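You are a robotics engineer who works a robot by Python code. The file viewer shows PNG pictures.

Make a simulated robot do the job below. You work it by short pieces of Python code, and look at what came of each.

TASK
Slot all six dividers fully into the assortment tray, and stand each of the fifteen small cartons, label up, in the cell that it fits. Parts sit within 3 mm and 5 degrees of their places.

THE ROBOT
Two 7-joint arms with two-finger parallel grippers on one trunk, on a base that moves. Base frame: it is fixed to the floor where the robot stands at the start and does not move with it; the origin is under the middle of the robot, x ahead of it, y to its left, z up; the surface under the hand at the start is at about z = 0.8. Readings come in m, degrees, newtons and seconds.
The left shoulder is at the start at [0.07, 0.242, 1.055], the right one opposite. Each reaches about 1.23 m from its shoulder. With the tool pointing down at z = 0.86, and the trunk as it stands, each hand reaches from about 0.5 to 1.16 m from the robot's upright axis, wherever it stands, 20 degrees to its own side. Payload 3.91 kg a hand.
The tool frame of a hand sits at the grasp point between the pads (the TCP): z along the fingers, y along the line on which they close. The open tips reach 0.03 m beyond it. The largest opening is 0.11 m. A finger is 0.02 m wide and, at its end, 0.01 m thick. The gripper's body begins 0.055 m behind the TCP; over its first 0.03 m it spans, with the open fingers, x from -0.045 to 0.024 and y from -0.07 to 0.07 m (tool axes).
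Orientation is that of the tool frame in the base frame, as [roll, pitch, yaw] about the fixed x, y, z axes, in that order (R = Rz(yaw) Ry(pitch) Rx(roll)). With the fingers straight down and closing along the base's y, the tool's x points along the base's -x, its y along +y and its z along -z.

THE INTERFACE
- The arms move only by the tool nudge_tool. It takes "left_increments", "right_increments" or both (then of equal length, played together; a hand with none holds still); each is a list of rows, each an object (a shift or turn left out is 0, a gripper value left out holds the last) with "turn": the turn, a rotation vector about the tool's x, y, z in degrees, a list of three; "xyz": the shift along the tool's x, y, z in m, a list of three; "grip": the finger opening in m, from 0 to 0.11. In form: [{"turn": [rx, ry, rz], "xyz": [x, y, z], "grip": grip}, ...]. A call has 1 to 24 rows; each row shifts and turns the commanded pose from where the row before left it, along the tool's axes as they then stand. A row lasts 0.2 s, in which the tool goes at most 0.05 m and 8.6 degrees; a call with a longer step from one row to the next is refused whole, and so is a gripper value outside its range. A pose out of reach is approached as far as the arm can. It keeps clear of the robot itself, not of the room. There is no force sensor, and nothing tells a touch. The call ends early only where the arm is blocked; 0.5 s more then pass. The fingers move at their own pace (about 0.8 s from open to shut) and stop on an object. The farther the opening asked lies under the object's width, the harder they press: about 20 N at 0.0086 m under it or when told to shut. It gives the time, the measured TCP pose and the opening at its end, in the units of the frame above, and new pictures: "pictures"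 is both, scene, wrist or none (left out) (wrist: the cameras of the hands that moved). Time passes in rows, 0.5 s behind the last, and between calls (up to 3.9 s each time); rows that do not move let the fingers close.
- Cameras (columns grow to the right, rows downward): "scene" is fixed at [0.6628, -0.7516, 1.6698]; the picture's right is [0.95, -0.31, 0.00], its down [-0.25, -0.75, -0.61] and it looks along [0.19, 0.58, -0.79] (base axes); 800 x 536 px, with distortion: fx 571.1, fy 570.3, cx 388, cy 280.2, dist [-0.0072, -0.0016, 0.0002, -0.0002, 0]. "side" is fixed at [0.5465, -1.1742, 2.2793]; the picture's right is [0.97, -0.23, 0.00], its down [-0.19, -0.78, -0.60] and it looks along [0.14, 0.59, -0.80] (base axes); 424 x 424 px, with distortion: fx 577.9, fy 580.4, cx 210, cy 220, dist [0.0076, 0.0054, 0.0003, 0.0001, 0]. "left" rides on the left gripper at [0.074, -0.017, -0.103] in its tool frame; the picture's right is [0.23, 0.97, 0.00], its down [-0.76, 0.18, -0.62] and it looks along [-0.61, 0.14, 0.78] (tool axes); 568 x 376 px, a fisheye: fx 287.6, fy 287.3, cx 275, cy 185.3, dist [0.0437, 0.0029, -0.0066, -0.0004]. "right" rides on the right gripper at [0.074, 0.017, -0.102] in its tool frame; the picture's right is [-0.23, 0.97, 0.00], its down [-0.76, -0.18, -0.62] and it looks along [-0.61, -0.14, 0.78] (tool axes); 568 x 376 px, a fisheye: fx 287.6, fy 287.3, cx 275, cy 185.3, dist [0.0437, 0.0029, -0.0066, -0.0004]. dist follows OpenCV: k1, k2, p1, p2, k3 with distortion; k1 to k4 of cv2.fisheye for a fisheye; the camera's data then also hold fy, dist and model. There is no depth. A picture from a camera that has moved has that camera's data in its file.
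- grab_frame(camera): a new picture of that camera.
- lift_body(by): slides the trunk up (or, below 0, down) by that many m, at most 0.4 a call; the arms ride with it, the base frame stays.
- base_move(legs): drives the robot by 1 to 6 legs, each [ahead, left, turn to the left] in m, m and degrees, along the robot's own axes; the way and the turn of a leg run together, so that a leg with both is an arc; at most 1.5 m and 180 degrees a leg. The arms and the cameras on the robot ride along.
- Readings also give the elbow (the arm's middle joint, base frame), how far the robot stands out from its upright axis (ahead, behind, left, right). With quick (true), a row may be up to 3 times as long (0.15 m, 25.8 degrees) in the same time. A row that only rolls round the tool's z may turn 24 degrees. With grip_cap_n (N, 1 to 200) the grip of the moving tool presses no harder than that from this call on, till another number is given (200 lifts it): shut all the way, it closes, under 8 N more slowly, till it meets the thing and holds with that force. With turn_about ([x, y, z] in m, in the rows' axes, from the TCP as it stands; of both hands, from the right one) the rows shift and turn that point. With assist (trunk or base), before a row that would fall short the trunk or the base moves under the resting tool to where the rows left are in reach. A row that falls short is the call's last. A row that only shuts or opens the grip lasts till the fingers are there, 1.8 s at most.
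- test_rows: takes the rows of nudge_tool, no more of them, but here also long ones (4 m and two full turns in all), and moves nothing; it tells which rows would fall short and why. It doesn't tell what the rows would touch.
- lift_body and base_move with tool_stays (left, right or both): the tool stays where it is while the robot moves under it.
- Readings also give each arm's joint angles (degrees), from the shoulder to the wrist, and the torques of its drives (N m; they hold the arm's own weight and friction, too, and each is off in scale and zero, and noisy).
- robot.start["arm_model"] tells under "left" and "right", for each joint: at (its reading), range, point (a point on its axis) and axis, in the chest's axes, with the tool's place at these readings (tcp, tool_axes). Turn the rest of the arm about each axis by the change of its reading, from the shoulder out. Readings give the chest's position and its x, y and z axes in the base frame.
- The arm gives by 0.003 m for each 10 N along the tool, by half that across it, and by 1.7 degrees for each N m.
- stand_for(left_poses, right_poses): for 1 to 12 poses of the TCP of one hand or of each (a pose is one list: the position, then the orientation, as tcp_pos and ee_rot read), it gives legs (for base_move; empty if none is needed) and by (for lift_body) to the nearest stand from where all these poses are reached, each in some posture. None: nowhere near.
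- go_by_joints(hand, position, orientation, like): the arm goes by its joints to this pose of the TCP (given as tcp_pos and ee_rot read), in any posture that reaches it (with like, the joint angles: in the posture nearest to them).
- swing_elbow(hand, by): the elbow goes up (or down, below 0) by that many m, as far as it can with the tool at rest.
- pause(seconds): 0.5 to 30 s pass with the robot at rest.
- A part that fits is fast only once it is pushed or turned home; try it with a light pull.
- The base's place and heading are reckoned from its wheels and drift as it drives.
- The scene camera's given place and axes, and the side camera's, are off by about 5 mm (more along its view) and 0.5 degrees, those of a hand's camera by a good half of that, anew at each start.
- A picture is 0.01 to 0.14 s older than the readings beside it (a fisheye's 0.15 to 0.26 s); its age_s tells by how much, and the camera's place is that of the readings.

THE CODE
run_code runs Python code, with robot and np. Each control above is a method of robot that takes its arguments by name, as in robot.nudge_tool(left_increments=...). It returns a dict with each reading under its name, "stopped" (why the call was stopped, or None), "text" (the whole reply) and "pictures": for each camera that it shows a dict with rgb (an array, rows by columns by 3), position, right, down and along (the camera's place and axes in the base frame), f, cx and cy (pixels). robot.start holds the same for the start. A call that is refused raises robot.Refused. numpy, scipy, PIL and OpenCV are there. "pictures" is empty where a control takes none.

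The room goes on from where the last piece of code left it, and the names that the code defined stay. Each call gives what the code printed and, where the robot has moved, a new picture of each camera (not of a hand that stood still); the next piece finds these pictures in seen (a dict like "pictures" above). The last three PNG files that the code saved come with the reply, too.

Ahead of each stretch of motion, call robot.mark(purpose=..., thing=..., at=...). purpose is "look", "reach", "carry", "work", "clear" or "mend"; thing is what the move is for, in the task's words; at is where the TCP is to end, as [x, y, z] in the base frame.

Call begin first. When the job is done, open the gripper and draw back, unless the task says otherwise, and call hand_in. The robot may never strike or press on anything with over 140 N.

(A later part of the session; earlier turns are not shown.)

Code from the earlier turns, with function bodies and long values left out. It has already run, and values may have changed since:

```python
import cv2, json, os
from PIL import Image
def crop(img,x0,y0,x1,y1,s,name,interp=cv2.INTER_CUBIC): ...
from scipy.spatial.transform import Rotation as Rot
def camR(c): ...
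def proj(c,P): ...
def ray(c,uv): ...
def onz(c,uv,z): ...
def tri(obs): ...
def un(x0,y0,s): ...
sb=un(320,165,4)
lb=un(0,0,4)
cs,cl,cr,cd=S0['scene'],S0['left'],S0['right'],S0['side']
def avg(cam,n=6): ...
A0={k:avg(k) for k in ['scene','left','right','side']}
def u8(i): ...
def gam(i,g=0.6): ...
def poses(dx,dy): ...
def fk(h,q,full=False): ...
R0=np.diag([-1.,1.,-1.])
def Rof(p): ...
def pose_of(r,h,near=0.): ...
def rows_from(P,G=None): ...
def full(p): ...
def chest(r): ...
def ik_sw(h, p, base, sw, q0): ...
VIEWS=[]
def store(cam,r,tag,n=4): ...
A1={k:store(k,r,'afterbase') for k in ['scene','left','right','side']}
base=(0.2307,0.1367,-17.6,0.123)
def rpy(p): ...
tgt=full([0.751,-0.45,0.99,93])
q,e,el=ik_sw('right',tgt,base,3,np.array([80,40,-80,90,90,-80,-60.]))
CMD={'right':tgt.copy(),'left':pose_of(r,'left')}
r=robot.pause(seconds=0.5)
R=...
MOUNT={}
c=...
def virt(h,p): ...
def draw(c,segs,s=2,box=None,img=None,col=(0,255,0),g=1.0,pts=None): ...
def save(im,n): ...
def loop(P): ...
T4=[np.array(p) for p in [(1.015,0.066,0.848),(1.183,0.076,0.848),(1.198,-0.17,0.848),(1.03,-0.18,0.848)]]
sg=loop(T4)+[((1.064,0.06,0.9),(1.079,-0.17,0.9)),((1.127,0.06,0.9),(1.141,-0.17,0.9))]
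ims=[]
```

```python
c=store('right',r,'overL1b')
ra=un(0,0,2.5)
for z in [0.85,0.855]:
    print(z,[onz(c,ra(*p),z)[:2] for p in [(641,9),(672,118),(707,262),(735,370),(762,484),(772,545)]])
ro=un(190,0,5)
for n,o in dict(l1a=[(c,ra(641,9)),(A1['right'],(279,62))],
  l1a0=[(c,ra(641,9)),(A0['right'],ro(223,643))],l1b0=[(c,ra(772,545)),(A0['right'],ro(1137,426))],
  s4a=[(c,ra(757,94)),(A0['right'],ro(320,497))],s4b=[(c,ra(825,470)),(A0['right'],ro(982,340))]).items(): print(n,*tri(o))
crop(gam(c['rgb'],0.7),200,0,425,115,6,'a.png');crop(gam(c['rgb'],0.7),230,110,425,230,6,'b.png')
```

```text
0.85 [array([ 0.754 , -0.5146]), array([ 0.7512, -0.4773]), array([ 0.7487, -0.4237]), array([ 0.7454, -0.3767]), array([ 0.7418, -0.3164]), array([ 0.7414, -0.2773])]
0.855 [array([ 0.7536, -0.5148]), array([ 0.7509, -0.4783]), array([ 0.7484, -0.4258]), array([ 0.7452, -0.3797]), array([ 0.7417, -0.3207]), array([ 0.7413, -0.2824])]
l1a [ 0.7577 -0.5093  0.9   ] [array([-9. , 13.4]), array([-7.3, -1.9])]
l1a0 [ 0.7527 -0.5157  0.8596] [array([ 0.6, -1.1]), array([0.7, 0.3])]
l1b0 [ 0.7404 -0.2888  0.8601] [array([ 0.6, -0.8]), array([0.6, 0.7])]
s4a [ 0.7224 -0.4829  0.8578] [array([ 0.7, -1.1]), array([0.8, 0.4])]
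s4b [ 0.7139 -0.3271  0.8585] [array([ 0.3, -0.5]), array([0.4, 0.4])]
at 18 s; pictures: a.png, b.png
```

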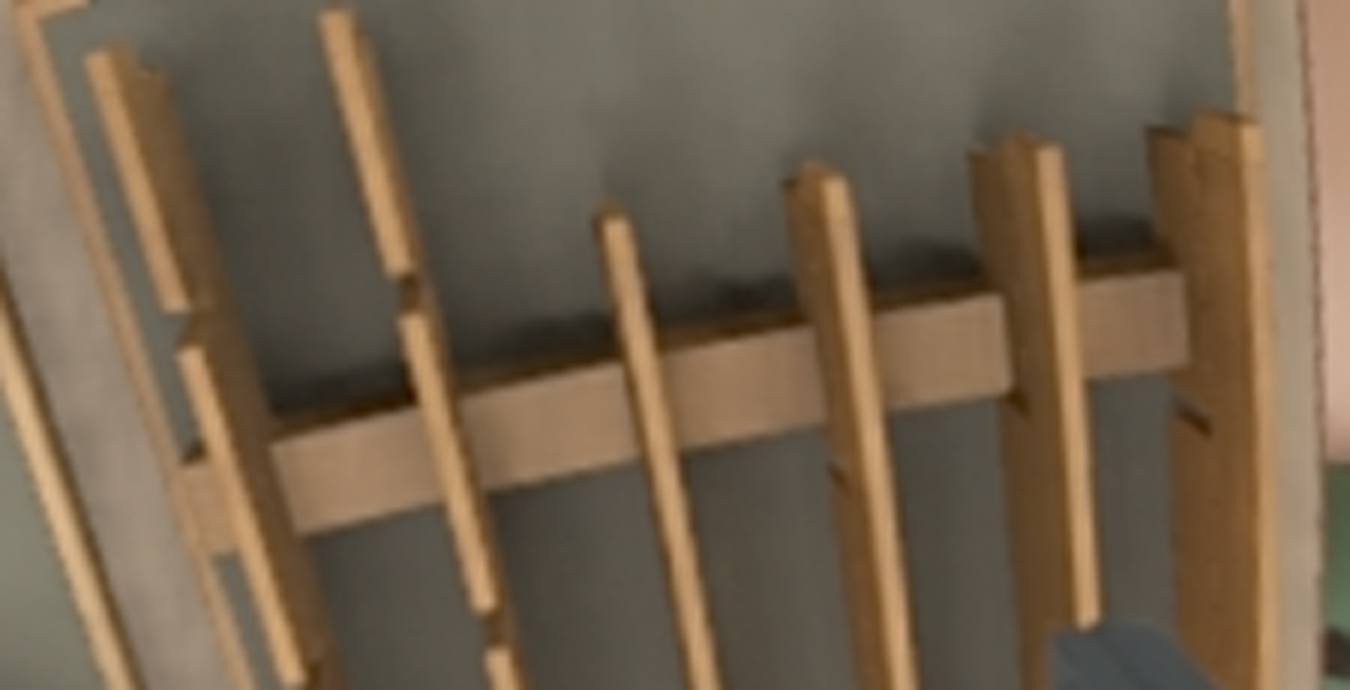

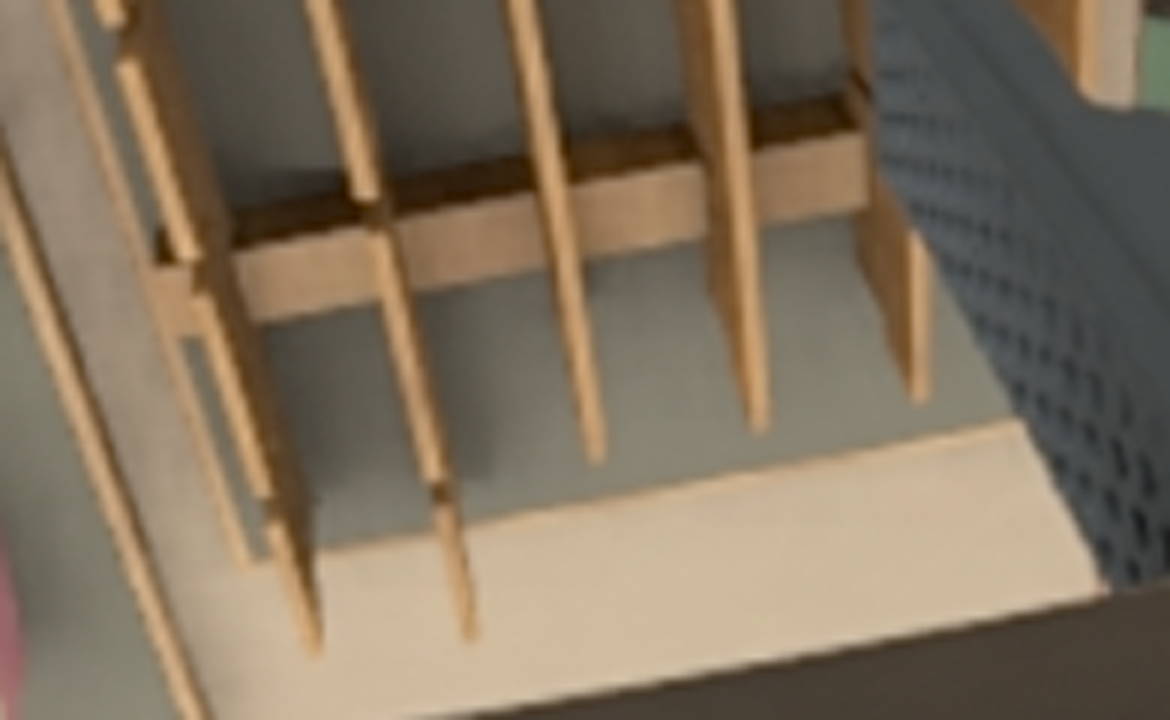

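```python
def traj(p0,wps,g0=None,tb=0.4,n=None):
    # wps: list of dict(p=pose, v=m/s, w=deg/s, g=grip at the end)
    T=[0.];P=[np.array(p0,float)];G=[g0]
    for w in wps:
        p=full(w['p']); d=np.linalg.norm(p[:3]-P[-1][:3]); a=np.degrees(np.linalg.norm(Rot.from_matrix(Rof(P[-1]).T@Rof(p)).as_rotvec()))
        a=max(a,abs(p[3]-P[-1][3]))
        T.append(T[-1]+max(d/w.get('v',0.235),a/w.get('w',41),w.get('t',0.02))); P.append(p); G.append(w.get('g',G[-1]))
    T=np.array(T);P=np.array(P)
    N=int(np.ceil((T[-1]+tb)/0.2-1e-6)) if n is None else n
    T=T*(N*0.2-tb)/T[-1]
    out=[];go=[]
    for k in range(N+1):
        ts=k*0.2-np.linspace(0,tb,21)
        out.append([np.interp(ts,T,P[:,j]).mean() for j in range(6)])
        go.append(None if g0 is None else np.interp(k*0.2,T,G))
    out=np.array(out); out[0]=P[0]; out[-1]=P[-1]
    return out,go
GR={'right':0.11,'left':0.11}
LOG=[]
def steps(go,g0):
    # send a grip value only where it has changed by a clear step
    o=[None]*len(go); last=g0
    if go[0] is None: return o
    for i in range(1,len(go)):
        rest=abs(go[-1]-go[i])
        if abs(go[i]-last)>=0.004 and (rest<1e-9 or rest>=0.004) or (rest<1e-9 and abs(go[i]-last)>1e-9): o[i]=go[i]; last=go[i]
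    return o
def move(right=None,left=None,tb=0.4,test=True,**kw):
    global r
    W={h:w for h,w in(('right',right),('left',left)) if w}
    N=max(len(traj(CMD[h],w,GR[h],tb)[0])-1 for h,w in W.items())
    TR={h:traj(CMD[h],w,GR[h],tb,N) for h,w in W.items()}
    rows={h:rows_from(P,steps(g,GR[h])) for h,(P,g) in TR.items()}
    if test:
        idx=np.unique(np.round(np.linspace(0,N,min(N,24)+1)).astype(int))
        t=robot.test_rows(**{h+'_increments':rows_from(TR[h][0][idx]) for h in W})['text']
        if 'every row is in reach' not in t: raise RuntimeError(t)
    for i in range(0,N,24):
        r=robot.nudge_tool(**{h+'_increments':rows[h][i:i+24] for h in W},**kw)
        for h in W: CMD[h]=TR[h][0][min(i+24,N)].copy(); GR[h]=TR[h][1][min(i+24,N)]
        if r['stopped']: print('STOPPED',r['stopped']); break
    for h in W:
        m=pose_of(r,h,CMD[h][3]); LOG.append((h,CMD[h].copy(),m,r))
        print(h,N,'rows; cmd',CMD[h],'err mm/deg',np.round((m-CMD[h])*[1e3,1e3,1e3,1,1,1],1),'open',r[h+'_opening'],'q',r[h+'_joint angles'])
    return r
def campose(c,near=None):
    h=c['cam']; R=camR(c).T@MOUNT[h][1]; p=c['position']-R@MOUNT[h][0]
    a,b,psi=Rot.from_matrix(R@R0.T).as_euler('xyz',degrees=True)
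    if near is not None: psi=near+(psi-near+180)%360-180
    return np.r_[p,psi,a,b]
def look(h,tag,n=4):
    c=store(h,r,tag,n)
    if h in CMD:
        c['pose']=pose_of(r,h,CMD[h][3]); c['cmd']=CMD[h].copy()
        print(tag,'cam-implied minus cmd',np.round((campose(c,CMD[h][3])-CMD[h])*[1e3,1e3,1e3,1,1,1],2),'reading minus cmd',np.round((c['pose']-CMD[h])*[1e3,1e3,1e3,1,1,1],1))
    return c
CMD['left']=np.array([0.8767,0.0739,1.1378,0.3,0,0])
robot.mark(purpose='reach',thing='first long divider',at=[0.7474,-0.400,0.902])
move(right=[dict(p=[0.7474,-0.400,0.902,93.1],g=0.024)],left=[dict(p=[0.945,0.125,1.02,-52,0,-35])])
cR=look('right','hoverL1'); cL=look('left','obs0')
crop(gam(cR['rgb'],0.7),100,0,450,250,3.5,'a.png'); crop(gam(cL['rgb'],0.8),140,10,420,190,4.5,'b.png')
```

```text
right 10 rows; cmd [ 0.7474 -0.4     0.902  93.1     0.      0.    ] err mm/deg [-1.1  1.5 -0.3  0.3  0.2 -0.3] open 0.0239 q [86.9, 66.8, -95.8, 118.6, 84.7, -82.6, -58.7]
left 10 rows; cmd [  0.945   0.125   1.02  -52.      0.    -35.   ] err mm/deg [-0.9  1.8  1.   0.1  0.2 -0.1] open 0.1101 q [88.7, 62.9, -88.4, 129.1, -111.0, 61.4, -142.9]
hoverL1 cam-implied minus cmd [-0.47  0.39  0.64  0.25  0.17 -0.3 ] reading minus cmd [-1.1  1.5 -0.3  0.3  0.2 -0.3]
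obs0 cam-implied minus cmd [-1.62  1.83 -0.05  0.03  0.24 -0.1 ] reading minus cmd [-0.9  1.8  1.   0.1  0.2 -0.1]
at 21 s; pictures: scene, right, left, side, a.png, b.png
```

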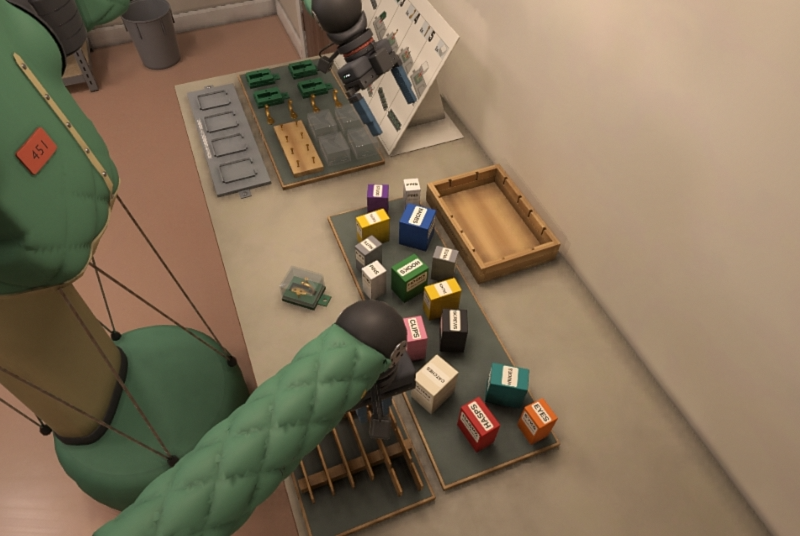

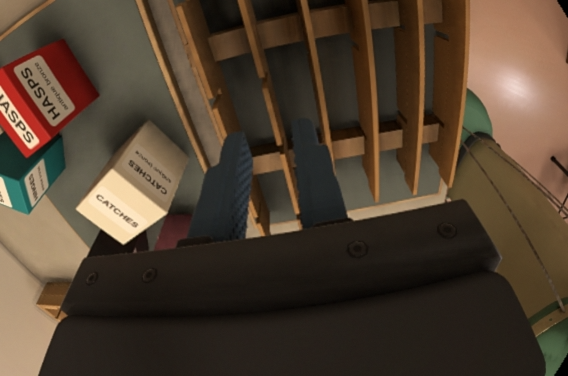

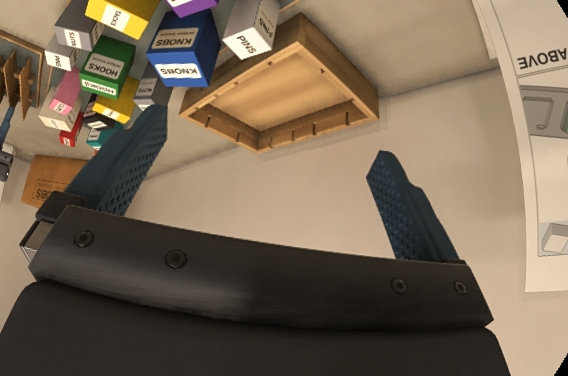

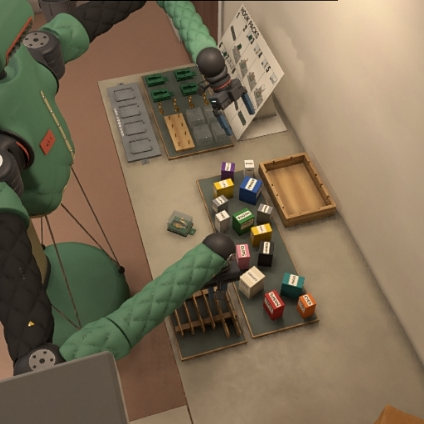

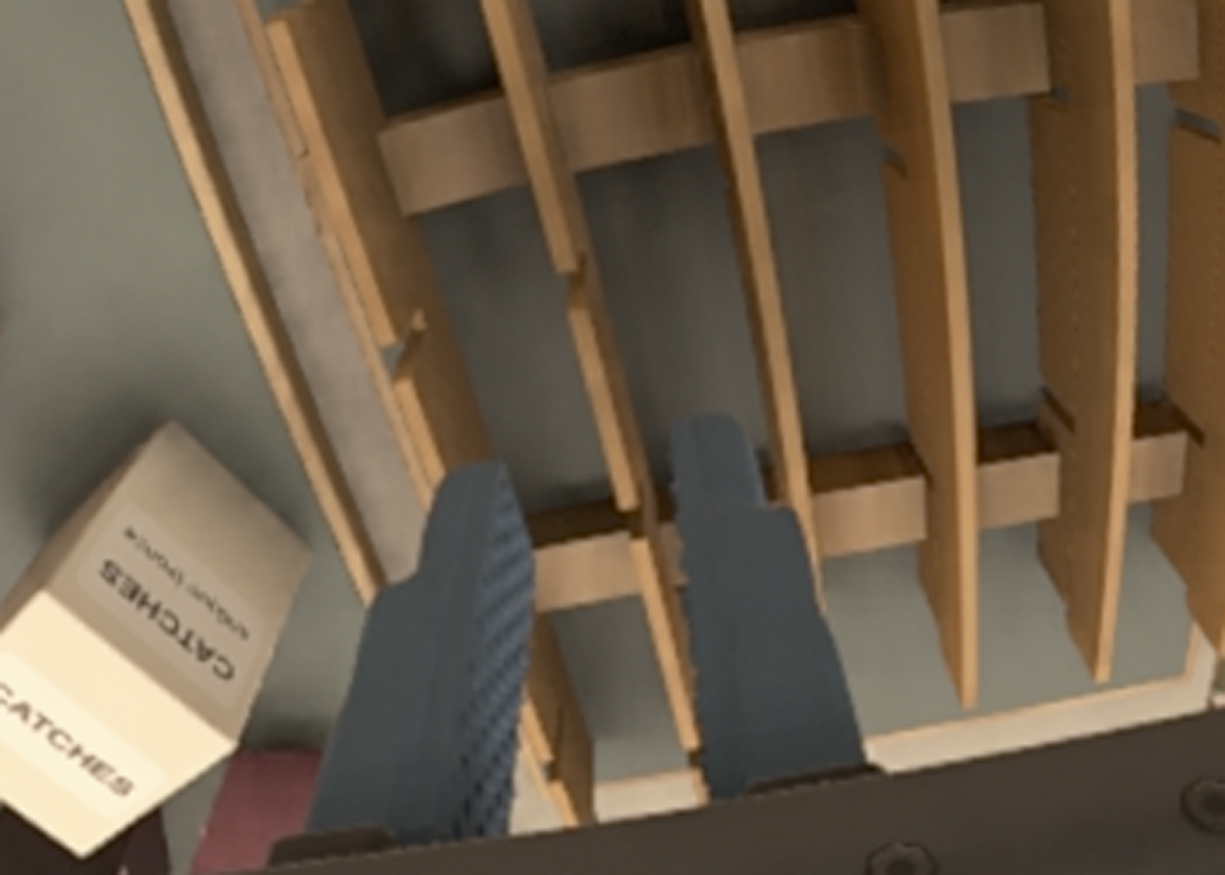

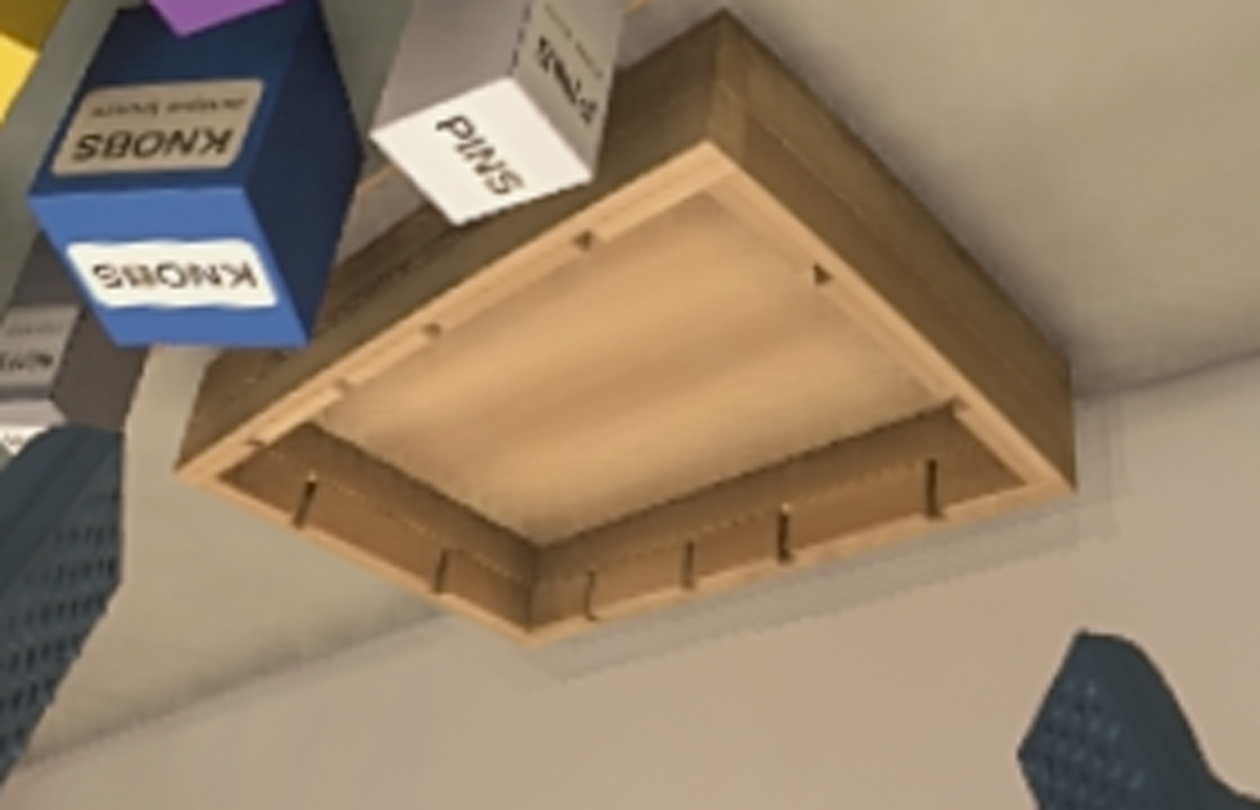

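```python
src=r'''
import numpy as np, cv2
from scipy.ndimage import map_coordinates, gaussian_filter
X={};PRI={}
def par(n,v,s):
    X[n]=float(v);PRI[n]=(float(v),s);return n
def rv(v): return cv2.Rodrigues(np.asarray(v,float))[0]
def rz(a): c,s=np.cos(a),np.sin(a); return np.array([[c,-s,0],[s,c,0],[0,0,1.]])
D=np.pi/180
for h in('right','left'):
    for i in range(3): par(f'm_{h}{i}',0,0.003); par(f'm_{h}{i+3}',0,0.35*D)
for h in('scene','side'):
    for i in range(3): par(f'm_{h}{i}',0,0.008); par(f'm_{h}{i+3}',0,0.7*D)
BV={}
def addview(name,c,objs,sp=0.0007,sr=0.12,mask=None,share=None):
    v=dict(name=name,c=c,cam=c['cam'],objs=list(objs),meas={},mask=mask)
    v['pn']=[f"m_{c['cam']}{i}" for i in range(6)]
    if c['cam'] in('left','right'):
        p=campose(c,c['pose'][3]); p[:3]=(p[:3]+c['pose'][:3])/2
        v['p0']=p[:3]; v['R0']=Rof(p); v['psi']=p[3]
        v['own']=[par(f'{name}.{i}',0,sp if i<3 else sr*D) for i in range(6)]
        v['pn']=v['pn']+v['own']
    im=c['rgb'].astype(np.float32)
    v['im']=np.stack([gaussian_filter(im[...,k],0.5) for k in range(3)],-1)
    BV[name]=v; return v
def toolpose(v,X):
    d=[X[n] for n in v['own']]; return v['p0']+d[:3], rv(d[3:])@v['R0']
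def campose_v(v,X):
    m=np.array([X[n] for n in v['pn'][:6]])
    if 'own' in v:
        p,R=toolpose(v,X); t,M=MOUNT[v['cam']]
        return p+R@(t+m[:3]), rv(m[3:])@M@R.T
    return v['c']['position']+m[:3], rv(m[3:])@camR(v['c'])
def camof(v):
    if isinstance(v,str): v=BV[v]
    c=dict(v['c']); p,M=campose_v(v,X); c['position']=p; c['right'],c['down'],c['along']=M; return c
def rays_cam(c,uv):
    x=(uv[:,0]-c['cx'])/c['f']; y=(uv[:,1]-c['cy'])/c['fy']; d=c['dist']
    if c['model']=='fisheye':
        td=np.maximum(np.hypot(x,y),1e-9); th=td
        for _ in range(12): th=td/(1+d[0]*th**2+d[1]*th**4+d[2]*th**6+d[3]*th**8)
        return np.stack([np.sin(th)*x/td,np.sin(th)*y/td,np.cos(th)],1)
    a,b=x,y
    for _ in range(8):
        r2=a*a+b*b;k=1+d[0]*r2+d[1]*r2**2+d[4]*r2**3
        a,b=(x-2*d[2]*a*b-d[3]*(r2+2*a*a))/k,(y-d[2]*(r2+2*b*b)-2*d[3]*a*b)/k
    v=np.stack([a,b,np.ones_like(a)],1); return v/np.linalg.norm(v,axis=1)[:,None]
OB={}   # name -> dict(pn, pose(X)->(p,R), geo(X)->(segs,boxes))
def world(o,X):
    p,R=o['pose'](X); s,b=o['geo'](X); return np.asarray(s,float).reshape(-1,2,3)@R.T+p
def wboxes(o):
    p,R=o['pose'](X); s,b=o['geo'](X); return [(p,R,np.array(lo,float),np.array(hi,float)) for lo,hi in b]
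def rect(x0,x1,y0,y1,z): return loop([(x0,y0,z),(x1,y0,z),(x1,y1,z),(x0,y1,z)])
def boxsegs(x0,x1,y0,y1,z0,z1): return rect(x0,x1,y0,y1,z1)+[((x,y,z0),(x,y,z1)) for x in(x0,x1) for y in(y0,y1)]+rect(x0,x1,y0,y1,z0)
def hidden(C,P,boxes,eps=0.00025):
    hid=np.zeros(len(P),bool)
    for p,R,lo,hi in boxes:
        o=R.T@(C-p); d=(P-C)@R; d=np.where(np.abs(d)<1e-12,1e-12,d)
        t1=(lo+eps-o)/d; t2=(hi-eps-o)/d
        tn=np.minimum(t1,t2).max(1); tf=np.maximum(t1,t2).min(1)
        hid|=(tn<tf)&(tn<1)&(tf>0)
    return hid
def gripboxes(p,R,op):
    B=[]
    for s in(-1,1):
        for (xx,t,z0,z1) in[(0.012,0.012,0.008,0.032),(0.016,0.022,-0.06,0.012)]:
            y0,y1=sorted([s*(op/2-0.002),s*(op/2+t)]); B.append((p,R,np.array([-xx,y0,z0]),np.array([xx,y1,z1])))
    return B
BODY={'right':[(55,315),(70,258),(150,243),(280,228),(420,202),(462,194),(500,205),(506,270),(550,330),(550,376),(30,376)],
      'left':[(16,245),(45,190),(70,198),(200,226),(330,247),(470,256),(499,320),(520,376),(0,376),(0,310)]}
def vmask(v):
    H,W=v['im'].shape[:2]; m=np.zeros((H,W),np.uint8)
    if v['cam'] in BODY: cv2.fillPoly(m,[np.array(BODY[v['cam']],np.int32)],1)
    for poly in v['mask'] or []: cv2.fillPoly(m,[np.array(poly,np.int32)],1)
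    m[:2]=1;m[-2:]=1;m[:,:2]=1;m[:,-2:]=1
    return m
def occl(v):
    B=[b for n in v['objs'] for b in wboxes(OB[n])]
    if 'own' in v: B+=gripboxes(*toolpose(v,X),v['c'].get('open',0.11))
    if v.get('hand'):
        w=BV[v['hand']]; p,R=toolpose(w,X); B+=gripboxes(p,R,w['c']['open'])
        B+=[(p,R,np.array([-0.05,-0.075,-0.26]),np.array([0.05,0.075,-0.05])),(p,R,np.array([0.0,-0.02,-0.16]),np.array([0.11,0.05,-0.08]))]
    return B
def samples(v,step=2.5):
    c=camof(v); C=c['position']; B=occl(v); m=vmask(v); H,W=m.shape
    PP=[];TT=[];ID=[]
    for oi,n in enumerate(v['objs']):
        S=world(OB[n],X)
        for si,(a,b) in enumerate(S):
            if max((a-C)@c['along'],(b-C)@c['along'])<0.01: continue
            L=np.linalg.norm(np.diff(proj(c,a+np.linspace(0,1,4)[:,None]*(b-a)),axis=0),axis=1).sum()
            if L<2.5 or L>3000: continue
            k=max(1,int((L-3)/step)+1); e=min(0.5,1.8/L)
            t=np.linspace(e,1-e,k) if k>1 else np.array([0.5])
            PP.append(a+t[:,None]*(b-a)); TT.append(np.tile((b-a)/np.linalg.norm(b-a),(k,1))); ID.append(np.tile([oi,si],(k,1)))
    if not PP: return None
    P=np.vstack(PP);T=np.vstack(TT);ID=np.vstack(ID)
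    uv=proj(c,P); ok=(uv[:,0]>2)&(uv[:,0]<W-3)&(uv[:,1]>2)&(uv[:,1]<H-3)&((P-C)@c['along']>0.01)
    P,T,ID,uv=P[ok],T[ok],ID[ok],uv[ok]
    ok=~hidden(C,P,B)&(m[np.round(uv[:,1]).astype(int),np.round(uv[:,0]).astype(int)]==0)
    P,T,ID,uv=P[ok],T[ok],ID[ok],uv[ok]
    if len(P)==0: return None
    t=proj(c,P+1e-4*T)-uv; t/=np.linalg.norm(t,axis=1)[:,None]
    return c,P,ID,uv,t
def measure(v,R=2.5,only=None,thr=3.0,sep=2.2):
    s=samples(v)
    if only is None: v['meas']={}
    else:
        for n in only: v['meas'].pop(n,None)
    if s is None: return
    c,P,ID,uv,t=s; nr=np.stack([-t[:,1],t[:,0]],1)
    from scipy.spatial import cKDTree
    kd=cKDTree(uv); key=ID[:,0]*1000+ID[:,1]; gap=np.full(len(uv),99.)
    for i,j in kd.query_pairs(2*R+1):
        if key[i]!=key[j] and abs(t[i]@t[j])>0.8:
            d=uv[j]-uv[i]
            if abs(d@t[i])<2: g=abs(d@nr[i]); gap[i]=min(gap[i],g); gap[j]=min(gap[j],g)
    ds=np.arange(-R-1,R+1.01,0.25); prof=0
    for k in(-1,0,1):
        q=uv[:,None]+ds[None,:,None]*nr[:,None]+k*0.9*t[:,None]
        prof=prof+np.stack([map_coordinates(v['im'][...,ch],[q[...,1],q[...,0]],order=3,mode='nearest',prefilter=False) for ch in range(3)],-1)/3
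    g=np.linalg.norm(prof[:,4:]-prof[:,:-4],axis=2)/np.sqrt(3); dm=ds[2:-2]
    pk=np.zeros_like(g,bool); pk[:,1:-1]=(g[:,1:-1]>=g[:,:-2])&(g[:,1:-1]>g[:,2:])
    lim=np.minimum(R,np.maximum(gap*0.5,1.0))
    sc=g*pk*np.exp(-0.5*(dm[None]/(0.7*lim[:,None]))**2)*(np.abs(dm[None])<=lim[:,None]+0.01)
    j=sc.argmax(1).clip(1,len(dm)-2); ii=np.arange(len(j)); a,b,cc=g[ii,j-1],g[ii,j],g[ii,j+1]
    off=dm[j]+0.25*np.clip(0.5*(a-cc)/np.minimum(a-2*b+cc,-1e-9),-1,1)
    ok=(sc.max(1)>0)&(b>thr)&(gap>sep)
    m=uv+off[:,None]*nr
    for oi,n in enumerate(v['objs']):
        if only is not None and n not in only: continue
        k=ok&(ID[:,0]==oi)
        if k.sum()<2 or OB[n].get('nofit'): continue
        si=ID[k,1]; cnt=np.bincount(si)[si]
        w=np.sqrt(np.minimum(1,6/cnt))*np.minimum(1,b[k]/10)/0.3*np.where(gap[k]<3.5,0.6,1)
        v['meas'][n]=dict(si=si,uv=m[k],ray=rays_cam(c,m[k]),w=w,f=c['f'])
def resid(S,C,M,m):
    a=S[m['si'],0]-C;b=S[m['si'],1]-C
    n=np.cross(a,b); n/=np.linalg.norm(n,axis=1)[:,None]
    return m['f']*np.einsum('ij,ij->i',n,m['ray']@M)
def solve(views,free=None,it=3,k=0.5):
    views=[BV[n] for n in views]
    names=[]
    for v in views:
        names+=v['pn']
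        for n in v['meas']: names+=OB[n]['pn']
    names=[n for n in dict.fromkeys(names) if PRI[n][1]>0 and (free is None or free(n))]; ix={n:i for i,n in enumerate(names)}
    e=1e-6
    for _ in range(it):
        H=np.diag([1/PRI[n][1]**2 for n in names]); g=np.array([(X[n]-PRI[n][0])/PRI[n][1]**2 for n in names])
        oc={}; rs=[]
        for v in views:
            if not v['meas']: continue
            C,M=campose_v(v,X); cp={}
            for n in v['pn']:
                if n in ix: X[n]+=e; cp[n]=campose_v(v,X); X[n]-=e
            for on,m in v['meas'].items():
                if on not in oc:
                    o=OB[on]; d={}
                    for n in o['pn']:
                        if n in ix: X[n]+=e; d[n]=world(o,X); X[n]-=e
                    oc[on]=(world(o,X),d)
                S,d=oc[on]; r0=resid(S,C,M,m); m['r']=r0; rs.append(r0)
                ns=list(dict.fromkeys(list(cp)+list(d)))
                if not ns: continue
                J=np.stack([(resid(d.get(n,S),*cp.get(n,(C,M)),m)-r0)/e for n in ns],1)
                w2=m['w']**2/(1+(r0/k)**2); I=[ix[n] for n in ns]
                H[np.ix_(I,I)]+=J.T@(J*w2[:,None]); g[I]+=J.T@(r0*w2)
        dx=-np.linalg.solve(H,g)
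        for n,d in zip(names,dx): X[n]+=d
    global SD,COV,CIX
    COV=np.linalg.inv(H); CIX=ix; SD=dict(zip(names,np.sqrt(np.diag(COV)))); rs=np.concatenate(rs)
    return len(rs),round(float(np.median(np.abs(rs))*1.48),3)
def fit(views,Rs=(4,2.5,1.5),free=None,only=None,also=()):
    for R in Rs:
        for n in views: measure(BV[n],R,only)
        o=solve(list(views)+list(also),free,k=max(0.4,R/3))
    return o
def show(name,s=3,box=None,g=0.8,meas=False):
    v=BV[name]; im=v['c']['rgb']; x0,y0,x1,y1=box if box else (0,0,im.shape[1],im.shape[0])
    o=cv2.resize(np.ascontiguousarray(gam(im[y0:y1,x0:x1].astype(np.float32),g)),None,fx=s,fy=s,interpolation=cv2.INTER_CUBIC)
    sm=samples(v)
    if sm is not None:
        for p,t in zip(sm[3],sm[4]):
            a=((p-0.6*t-[x0,y0]+.5)*s-.5)*16;b=((p+0.6*t-[x0,y0]+.5)*s-.5)*16
            cv2.line(o,tuple(np.round(a).astype(int)),tuple(np.round(b).astype(int)),(0,255,255),1,cv2.LINE_AA,4)
    if meas:
        for m in v['meas'].values():
            for p in m['uv']: cv2.circle(o,tuple(np.round(((p-[x0,y0]+.5)*s-.5)*16).astype(int)),16,(255,0,0),-1,cv2.LINE_AA,4)
    return o
def pr_(pre):
    print(' '.join(f"{n}={X[n]/D:.2f}d" if (n.endswith(('yaw','lean','pit','.3','.4','.5')) or (n.startswith('m_') and n[-1] in '345')) else f"{n}={X[n]*1e3:.1f}"+(f"({SD[n]*1e3:.1f})" if n in SD else '') for n in X if n.startswith(pre)))
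'''
open('ba.py','w').write(src); exec(src)
# tray
for n,v,s in [('x',1.106,.02),('y',-0.052,.02),('z',0.848,.01),('yaw',3.4*D,.05),('a',0.0733,.003),('b',0.1122,.003),('t',0.011,.003),('hf',0.040,.005),('ho',0.046,.005),('u1',-0.0355,.003),('u2',0.0275,.003),('v1',-0.078,.003),('v2',-0.0265,.003),('v3',0.0173,.003),('v4',0.0773,.003),('sw',0.005,.001),('sd',0.005,.001),('sv',0.02,.004)]: par('T.'+n,v,s)
def traygeo(X):
    a,b,t,hf,ho,sw,sd,sv=[X['T.'+n] for n in('a','b','t','hf','ho','sw','sd','sv')]
    us=[X['T.u1'],X['T.u2']];vs=[X['T.v%d'%i] for i in(1,2,3,4)]
    S=boxsegs(-a-t,a+t,-b-t,b+t,-ho,0)+rect(-a,a,-b,b,-hf)+[((x,y,-hf),(x,y,0)) for x in(-a,a) for y in(-b,b)]
    B=[((-a-t,-b-t,-ho),(a+t,b+t,-hf))]
    for ax,(l,w,cs_) in enumerate([(a,b,us),(b,a,vs)]):
        f=(lambda p:p) if ax==0 else (lambda p:(p[1],p[0],p[2]))
        for s in(-1,1):
            ed=[-l]+[q for c in cs_ for q in(c-sw/2,c+sw/2)]+[l]
            y0,y1=sorted([s*w,s*(w+t)]); B.append((f((-l-t,y0,-ho)),f((l+t,y1,-sv))))
            y0,y1=sorted([s*(w+sd),s*(w+t)]); B.append((f((-l-t,y0,-ho)),f((l+t,y1,0))))
            y0,y1=sorted([s*w,s*(w+t)])
            for i in range(0,len(ed),2):
                S.append((f((ed[i],s*w,0)),f((ed[i+1],s*w,0)))); B.append((f((ed[i]-(t if i==0 else 0),y0,-ho)),f((ed[i+1]+(t if i==len(ed)-2 else 0),y1,0))))
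            for c in cs_:
                for q in(c-sw/2,c+sw/2): S+=[(f((q,s*w,0)),f((q,s*(w+sd),0))),(f((q,s*w,0)),f((q,s*w,-sv)))]
                S.append((f((c-sw/2,s*(w+sd),0)),f((c+sw/2,s*(w+sd),0))))
    return S,B
OB['tray']=dict(pn=[n for n in X if n.startswith('T.')],pose=lambda X:(np.array([X['T.x'],X['T.y'],X['T.z']]),rz(X['T.yaw'])),geo=traygeo)
CL=dict(STUDS=[(192,76),(272,76),(274,131),(189,131)],PINSa=[(335,56),(393,54),(402,98),(340,101)],TACKSa=[(144,211),(255,174),(279,212),(166,252)],KNOBS=[(349,153),(466,180),(434,253),(318,226)],NUTSa=[(139,324),(205,280),(248,317),(180,364)],PINSb=[(167,415),(227,381),(267,422),(205,457)],HOOKS=[(286,409),(378,355),(435,405),(342,463)],NUTSb=[(465,323),(553,343),(539,389),(450,369)],TACKSb=[(415,486),(537,451),(566,499),(443,536)],SCREWS=[(491,576),(588,579),(590,672),(492,668)],CLIPS=[(325,612),(404,602),(431,692),(351,703)],CATCHES=[(368,849),(468,757),(554,828),(453,923)],HINGES=[(690,791),(837,817),(832,897),(682,870)],HASPS=[(564,968),(636,925),(719,1040),(645,1083)],EYES=[(817,968),(888,933),(951,1015),(880,1050)])
par('C.z',0.877,.01);par('C.h',0.066,.01)
def cartgeo(n):
    def geo(X):
        w,d,h=X[n+'.w']/2,X[n+'.d']/2,X['C.h']; return boxsegs(-w,w,-d,d,-h,0),[((-w,-d,-h),(w,d,0))]
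    return geo
for n,pts in CL.items():
    P=np.array([onz(cs,sb(*p),0.877) for p in pts]); e1=(P[1]-P[0]+P[2]-P[3])/2; e2=(P[0]-P[3]+P[1]-P[2])/2
    yaw=(np.arctan2(e1[1],e1[0])+np.arctan2(e2[1],e2[0])-np.pi/2)/2; m=P.mean(0)+[-0.002,0.002,0]
    pn=[par(n+'.x',m[0],.02),par(n+'.y',m[1],.02),par(n+'.yaw',yaw,.2),par(n+'.w',np.linalg.norm(e1),.004),par(n+'.d',np.linalg.norm(e2),.004),'C.z','C.h']
    OB[n]=dict(pn=pn,pose=(lambda n:lambda X:(np.array([X[n+'.x'],X[n+'.y'],X['C.z']]),rz(X[n+'.yaw'])))(n),geo=cartgeo(n))
    print(n,m,round(yaw/D),np.linalg.norm(e1).round(4),np.linalg.norm(e2).round(4))
CN=list(CL); ALL=['tray']+CN
byt=lambda t,cam=None:[v for v in VIEWS if v['tag']==t and (cam is None or v['cam']==cam)][-1]
addview('sc0',A0['scene'],ALL); addview('sd0',A0['side'],ALL)
addview('l0',A0['left'],ALL,0.004,0.3); addview('r0',A0['right'],ALL,0.004,0.3)
addview('l1',A1['left'],ALL); addview('r1',A1['right'],ALL); addview('r2',byt('overL1b'),ALL); addview('r3',cR,ALL); addview('l2',cL,ALL)
save(np.vstack([show('l1',2,(0,0,568,230)),show('l2',2,(0,0,568,230))]),'a.png'); save(np.vstack([show(n,2,(0,0,568,230)) for n in('r1','r2','r3')]),'b.png')
```

```text
STUDS [0.8999 0.0466 0.877 ] -18 0.041 0.0392
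PINSa [0.9703 0.0433 0.877 ] -14 0.0302 0.0325
TACKSa [ 0.8683 -0.0213  0.877 ] 6 0.0587 0.0283
KNOBS [ 0.9522 -0.0422  0.877 ] -37 0.058 0.051
NUTSa [ 0.84   -0.0844  0.877 ] 23 0.0409 0.0306
PINSb [ 0.8332 -0.1424  0.877 ] 18 0.0331 0.0294
HOOKS [ 0.8959 -0.1564  0.877 ] 20 0.0527 0.0385
NUTSb [ 0.9668 -0.1479  0.877 ] -35 0.0411 0.0285
TACKSb [ 0.9336 -0.2185  0.877 ] 3 0.0575 0.0286
SCREWS [ 0.9285 -0.2878  0.877 ] -21 0.0403 0.0459
CLIPS [ 0.8597 -0.28    0.877 ] -8 0.0332 0.0451
CATCHES [ 0.8615 -0.371   0.877 ] 27 0.0577 0.0446
HINGES [ 0.9708 -0.4091  0.877 ] -30 0.0573 0.0351
HASPS [ 0.9001 -0.4555  0.877 ] 12 0.0333 0.0523
EYES [ 0.9879 -0.4793  0.877 ] 9 0.0318 0.0374
at 21 s; pictures: a.png, b.png
```

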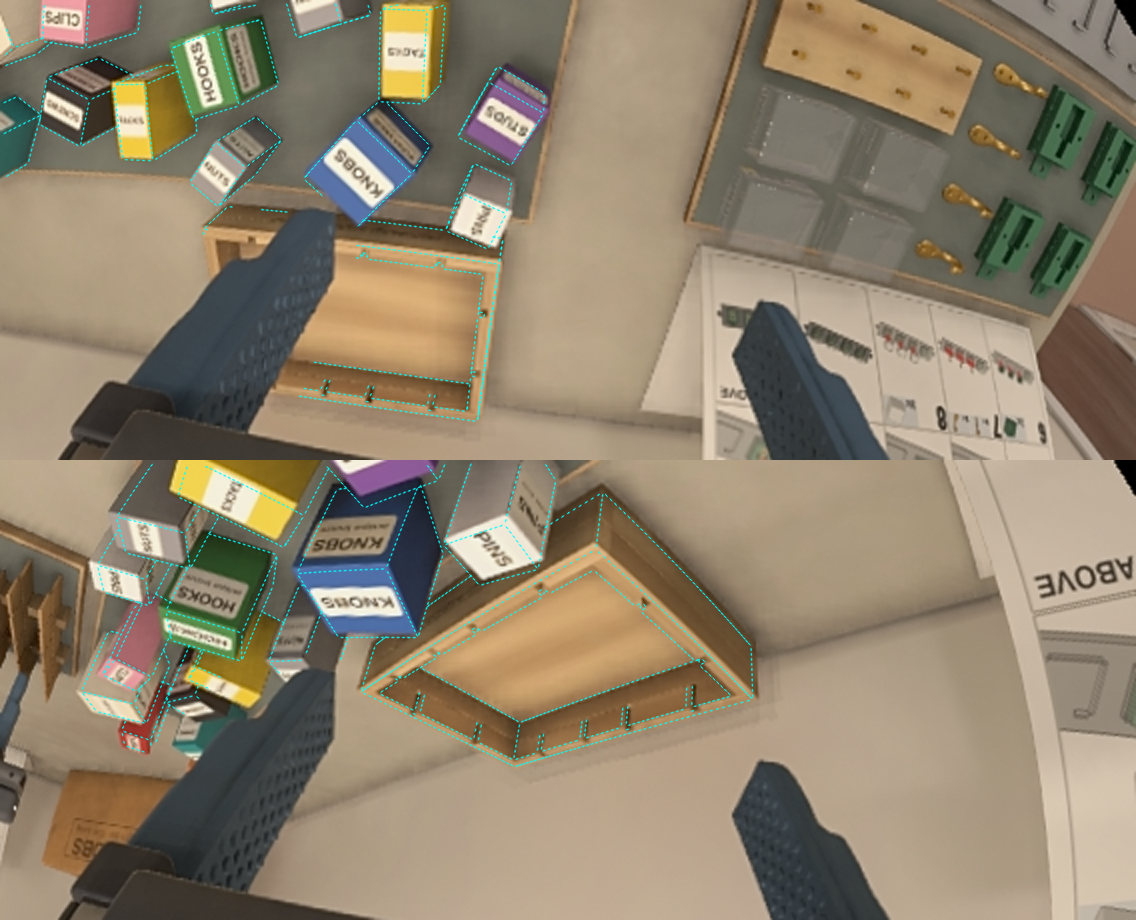

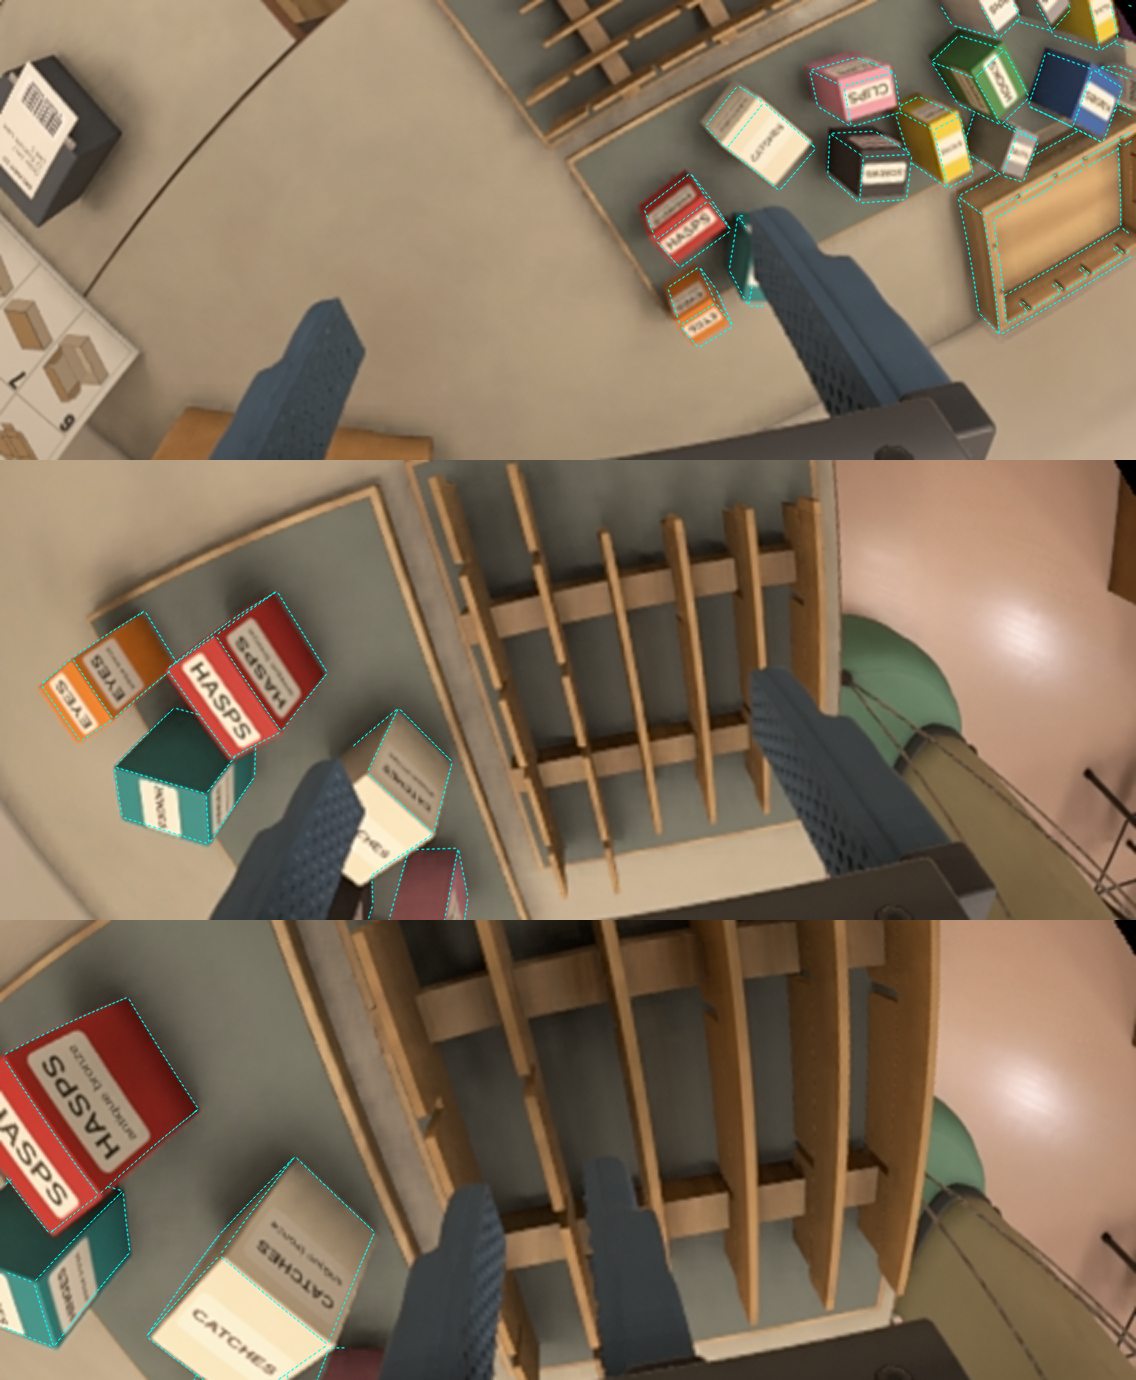

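```python
for n,v,s in [('th',0.0035,.001),('H',0.040,.003),('tab',0.02,.003),('Ll',0.1155,.002),('Lb',0.111,.002),('Sl',0.0785,.002),('Sb',0.073,.002),('nw',0.005,.001),('nd',0.02,.003),('z',0.856,.005)]: par('D.'+n,v,s)
def divgeo(long):
    def geo(X):
        t=X['D.th']/2;H=X['D.H'];tab=X['D.tab'];nw=X['D.nw']/2;nd=X['D.nd']
        L,Lb=(X['D.Ll'],X['D.Lb']) if long else (X['D.Sl'],X['D.Sb'])
        if long:
            ns=[X['T.v%d'%i] for i in(1,2,3,4)]
            o=[(-L,0)]+[q for c in ns for q in[(c-nw,0),(c-nw,-nd),(c+nw,-nd),(c+nw,0)]]+[(L,0),(L,-tab),(Lb,-tab),(Lb,-H),(-Lb,-H),(-Lb,-tab),(-L,-tab)]
            ed=[-L]+[q for c in ns for q in(c-nw,c+nw)]+[L]
            B=[((-Lb,-t,-H),(Lb,t,-nd))]+[((ed[i],-t,-tab),(ed[i+1],t,0)) for i in range(0,10,2)]+[((max(ed[i],-Lb),-t,-H),(min(ed[i+1],Lb),t,0)) for i in range(0,10,2)]
        else:
            ns=[X['T.u2'],X['T.u1']]
            o=[(-L,0),(L,0),(L,-tab),(Lb,-tab),(Lb,-H)]+[q for c in ns for q in[(c+nw,-H),(c+nw,-H+nd),(c-nw,-H+nd),(c-nw,-H)]]+[(-Lb,-H),(-Lb,-tab),(-L,-tab)]
            ed=[-Lb]+[q for c in ns[::-1] for q in(c-nw,c+nw)]+[Lb]
            B=[((-L,-t,-tab),(L,t,0))]+[((ed[i],-t,-H),(ed[i+1],t,0)) for i in range(0,6,2)]
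        S=[]
        for y in(-t,t): S+=loop([(a,y,b) for a,b in o])
        S+=[((a,-t,b),(a,t,b)) for a,b in o]
        return S,B
    return geo
DPN=['D.th','D.H','D.tab','D.nw','D.nd']
def dpn(long): return DPN+(['D.Ll','D.Lb','T.v1','T.v2','T.v3','T.v4'] if long else ['D.Sl','D.Sb','T.u1','T.u2'])
def rx(a): c,s=np.cos(a),np.sin(a); return np.array([[1,0,0],[0,c,-s],[0,s,c]])
def ry(a): c,s=np.cos(a),np.sin(a); return np.array([[c,0,s],[0,1,0],[-s,0,c]])
DN=['L2','L1','S4','S3','S2','S1']
for i,n in enumerate(DN):
    k=i-1; x=0.7474-0.0300*k; y=-0.4005-0.0016*k
    pn=[par(n+'.x',x,.005),par(n+'.y',y,.005),par(n+'.yaw',(-86.9 if n=='L2' else 93.1)*D,.03),par(n+'.lean',0,.03),'D.z']+dpn(n[0]=='L')
    OB[n]=dict(pn=pn,pose=(lambda n:lambda X:(np.array([X[n+'.x'],X[n+'.y'],X['D.z']]),rz(X[n+'.yaw'])@rx(X[n+'.lean'])))(n),geo=divgeo(n[0]=='L'))
def onplane(c,uv,p,n):
    d=ray(c,uv); return c['position']+d*((p-c['position'])@n)/(d@n)
f3=un(100,0,3.5); f0=un(220,0,6)
for n,c,uv in [('S3',cR,f3(895,165)),('S2',cR,f3(1055,100)),('S2',cR,f3(1060,410)),('S1',cR,f3(1195,125)),('S1',cR,f3(1185,420)),('S4',A0['right'],f0(448,485)),('S4',A0['right'],f0(755,410)),('S3',A0['right'],f0(410,345)),('S2',A0['right'],f0(650,130)),('S1',A0['right'],f0(330,52))]:
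    p,R=OB[n]['pose'](X); print(n,R.T@(onplane(c,uv,p,R[:,1])-p))
c=BV['r2']['c']; f2=un(200,0,6)
print('rail',[onz(c,f2(*p),0.832) for p in [(170,468),(203,556),(1183,270),(1187,365)]],[onz(c,un(230,110,6)(*p),0.832) for p in [(155,268),(175,337),(865,130),(868,205)]])
print('mat',[onz(c,un(0,0,2.5)(*p),0.813) for p in [(470,35),(107,200),(508,2),(683,516)]],onz(cs,sb(32,205),0.813),onz(cl,lb(1080,450),0.813))
```

```text
S3 [-0.0265  0.     -0.0389]
S2 [-0.0364  0.     -0.0329]
S2 [ 0.0287  0.     -0.0347]
S1 [-0.0289 -0.     -0.0349]
S1 [ 0.0355 -0.     -0.0342]
S4 [-0.0317 -0.     -0.0256]
S4 [ 0.0327  0.     -0.0266]
S3 [-0.0315  0.     -0.027 ]
S2 [ 0.0238  0.     -0.0278]
S1 [-0.0304 -0.     -0.0208]
rail [array([ 0.7946, -0.4529,  0.832 ]), array([ 0.7932, -0.4375,  0.832 ]), array([ 0.6357, -0.4616,  0.832 ]), array([ 0.6352, -0.4462,  0.832 ])] [array([ 0.7876, -0.3649,  0.832 ]), array([ 0.7873, -0.3495,  0.832 ]), array([ 0.6598, -0.3723,  0.832 ]), array([ 0.659 , -0.3567,  0.832 ])]
mat [array([ 0.8204, -0.5188,  0.813 ]), array([ 1.0186, -0.5099,  0.813 ]), array([ 0.8032, -0.527 ,  0.813 ]), array([ 0.7864, -0.27  ,  0.813 ])] [0.8004 0.0691 0.813 ] [0.9937 0.0873 0.813 ]
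at 21 s; pictures: none, as the robot has not moved
```

```python
for n in['S4','S3','S1']: par(n+'.yaw',-86.9*D,.03)
for n,v,s in [('x',0.714,.01),('y',-0.4035,.01),('z',0.832,.01),('yaw',3.1*D,.03),('l',0.079,.01),('l2',0.088,.01),('a',0.037,.005),('b',0.0525,.005),('h',0.018,.005)]: par('K.'+n,v,s)
def rackgeo(X):
    l,l2,a,b,h=[X['K.'+n] for n in('l','l2','a','b','h')]
    S=boxsegs(-l2,l,a,b,-h,0)+boxsegs(-l2,l,-b,-a,-h,0)
    return S,[((-l2,a,-h),(l,b,0)),((-l2,-b,-h),(l,-a,0))]
PRI['K.x']=(0.714,0)
OB['rack']=dict(pn=[n for n in X if n.startswith('K.')],pose=lambda X:(np.array([X['K.x'],X['K.y'],X['K.z']]),rz(X['K.yaw'])),geo=rackgeo)
RK=DN+['rack']
for n in['r0','r1','r2','r3']: BV[n]['objs']=ALL+RK
BV['sc0']['mask']=[[(0,536),(0,380),(255,250),(365,245),(365,470),(270,536)]]
BV['sd0']['mask']=[[(0,424),(0,240),(215,205),(215,310),(150,424)]]
addview('sc1',A1['scene'],ALL+RK,mask=[[(0,150),(460,150),(465,290),(450,350),(420,450),(365,450),(355,350),(0,440)]])
V0=['sc0','sd0','sc1','l0','l1','l2','r0','r1','r2','r3']
print(fit(V0,(5,4),free=lambda n:n.startswith('m_') or n.split('.')[0] in BV))
print(fit(V0,(4,3,2.5,2,1.5)))
for p in['m_right','m_left','m_s','T.','C.','D.','K.','r0','r1','r2','r3','l0','l1','l2']+DN: pr_(p)
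save(np.vstack([show('l1',3,(0,0,400,220)),show('l2',3,(0,0,400,180))]),'a.png'); save(np.vstack([show('r2',4,(150,0,480,230))]),'b.png');save(np.vstack([show('r3',4,(150,0,480,240))]),'c.png')
```

```text
(11185, 0.701)
(10739, 0.202)
m_right0=0.3(0.6) m_right3=0.13d m_right1=2.3(0.6) m_right4=-0.13d m_right2=0.4(1.5) m_right5=-0.14d
m_left0=-0.6(0.9) m_left3=0.03d m_left1=1.8(1.1) m_left4=0.23d m_left2=3.8(1.6) m_left5=-0.09d
m_scene0=-9.5(1.0) m_scene3=-0.21d m_scene1=-0.8(0.9) m_scene4=-0.13d m_scene2=1.9(2.2) m_scene5=0.04d m_side0=-10.3(2.4) m_side3=-0.08d m_side1=-7.9(2.1) m_side4=-0.18d m_side2=-2.1(3.6) m_side5=-0.07d
T.x=1102.5(0.9) T.y=-49.6(1.0) T.z=848.6(1.3) T.yaw=3.41d T.a=74.3(0.2) T.b=112.5(0.2) T.t=11.2(0.1) T.hf=39.8(0.2) T.ho=46.9(0.2) T.u1=-36.5(0.2) T.u2=27.2(0.2) T.v1=-77.1(0.3) T.v2=-25.8(0.2) T.v3=17.8(0.1) T.v4=77.8(0.2) T.sw=4.9(0.2) T.sd=5.6(0.2) T.sv=20.0(4.0)
C.z=876.5(1.3) C.h=65.1(0.1)
D.th=3.1(0.0) D.H=39.7(0.3) D.tab=18.9(0.3) D.Ll=117.0(0.3) D.Lb=111.7(0.3) D.Sl=78.8(0.2) D.Sb=73.3(0.2) D.nw=6.1(0.1) D.nd=20.7(0.3) D.z=853.6(1.3)
K.x=714.0 K.y=-403.1(0.5) K.z=826.7(1.3) K.yaw=3.20d K.l=76.0(0.5) K.l2=86.5(0.6) K.a=37.1(0.1) K.b=53.0(0.1) K.h=15.6(0.3)
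r0.0=-3.0(0.7) r0.1=-1.3(0.6) r0.2=-0.5(0.5) r0.3=0.10d r0.4=0.12d r0.5=0.04d
r1.0=0.4(0.7) r1.1=0.5(0.7) r1.2=0.2(0.5) r1.3=-0.07d r1.4=0.07d r1.5=-0.06d
r2.0=-0.4(0.5) r2.1=-0.1(0.5) r2.2=-0.2(0.4) r2.3=-0.01d r2.4=0.11d r2.5=0.06d
r3.0=0.9(0.5) r3.1=-0.1(0.5) r3.2=0.0(0.5) r3.3=0.10d r3.4=-0.02d r3.5=-0.01d
l0.0=-3.9(0.7) l0.1=-0.0(0.6) l0.2=0.2(0.6) l0.3=0.01d l0.4=-0.05d l0.5=0.05d
l1.0=-0.1(0.6) l1.1=0.9(0.6) l1.2=0.7(0.6) l1.3=-0.03d l1.4=-0.02d l1.5=-0.03d
l2.0=-0.2(0.6) l2.1=-1.0(0.6) l2.2=-0.6(0.6) l2.3=0.02d l2.4=-0.00d l2.5=0.00d
L2.x=776.1(0.5) L2.y=-400.8(0.5) L2.yaw=-86.98d L2.lean=0.31d
L1.x=745.4(0.5) L1.y=-399.9(0.5) L1.yaw=93.22d L1.lean=-0.27d
S4.x=716.1(0.5) S4.y=-403.1(0.6) S4.yaw=-86.72d S4.lean=-0.17d
S3.x=686.2(0.5) S3.y=-404.8(0.5) S3.yaw=-86.70d S3.lean=-0.11d
S2.x=656.3(0.5) S2.y=-406.5(0.5) S2.yaw=93.30d S2.lean=0.06d
S1.x=626.4(0.5) S1.y=-408.2(0.6) S1.yaw=-86.66d S1.lean=-0.21d
at 21 s; pictures: a.png, b.png, c.png
```

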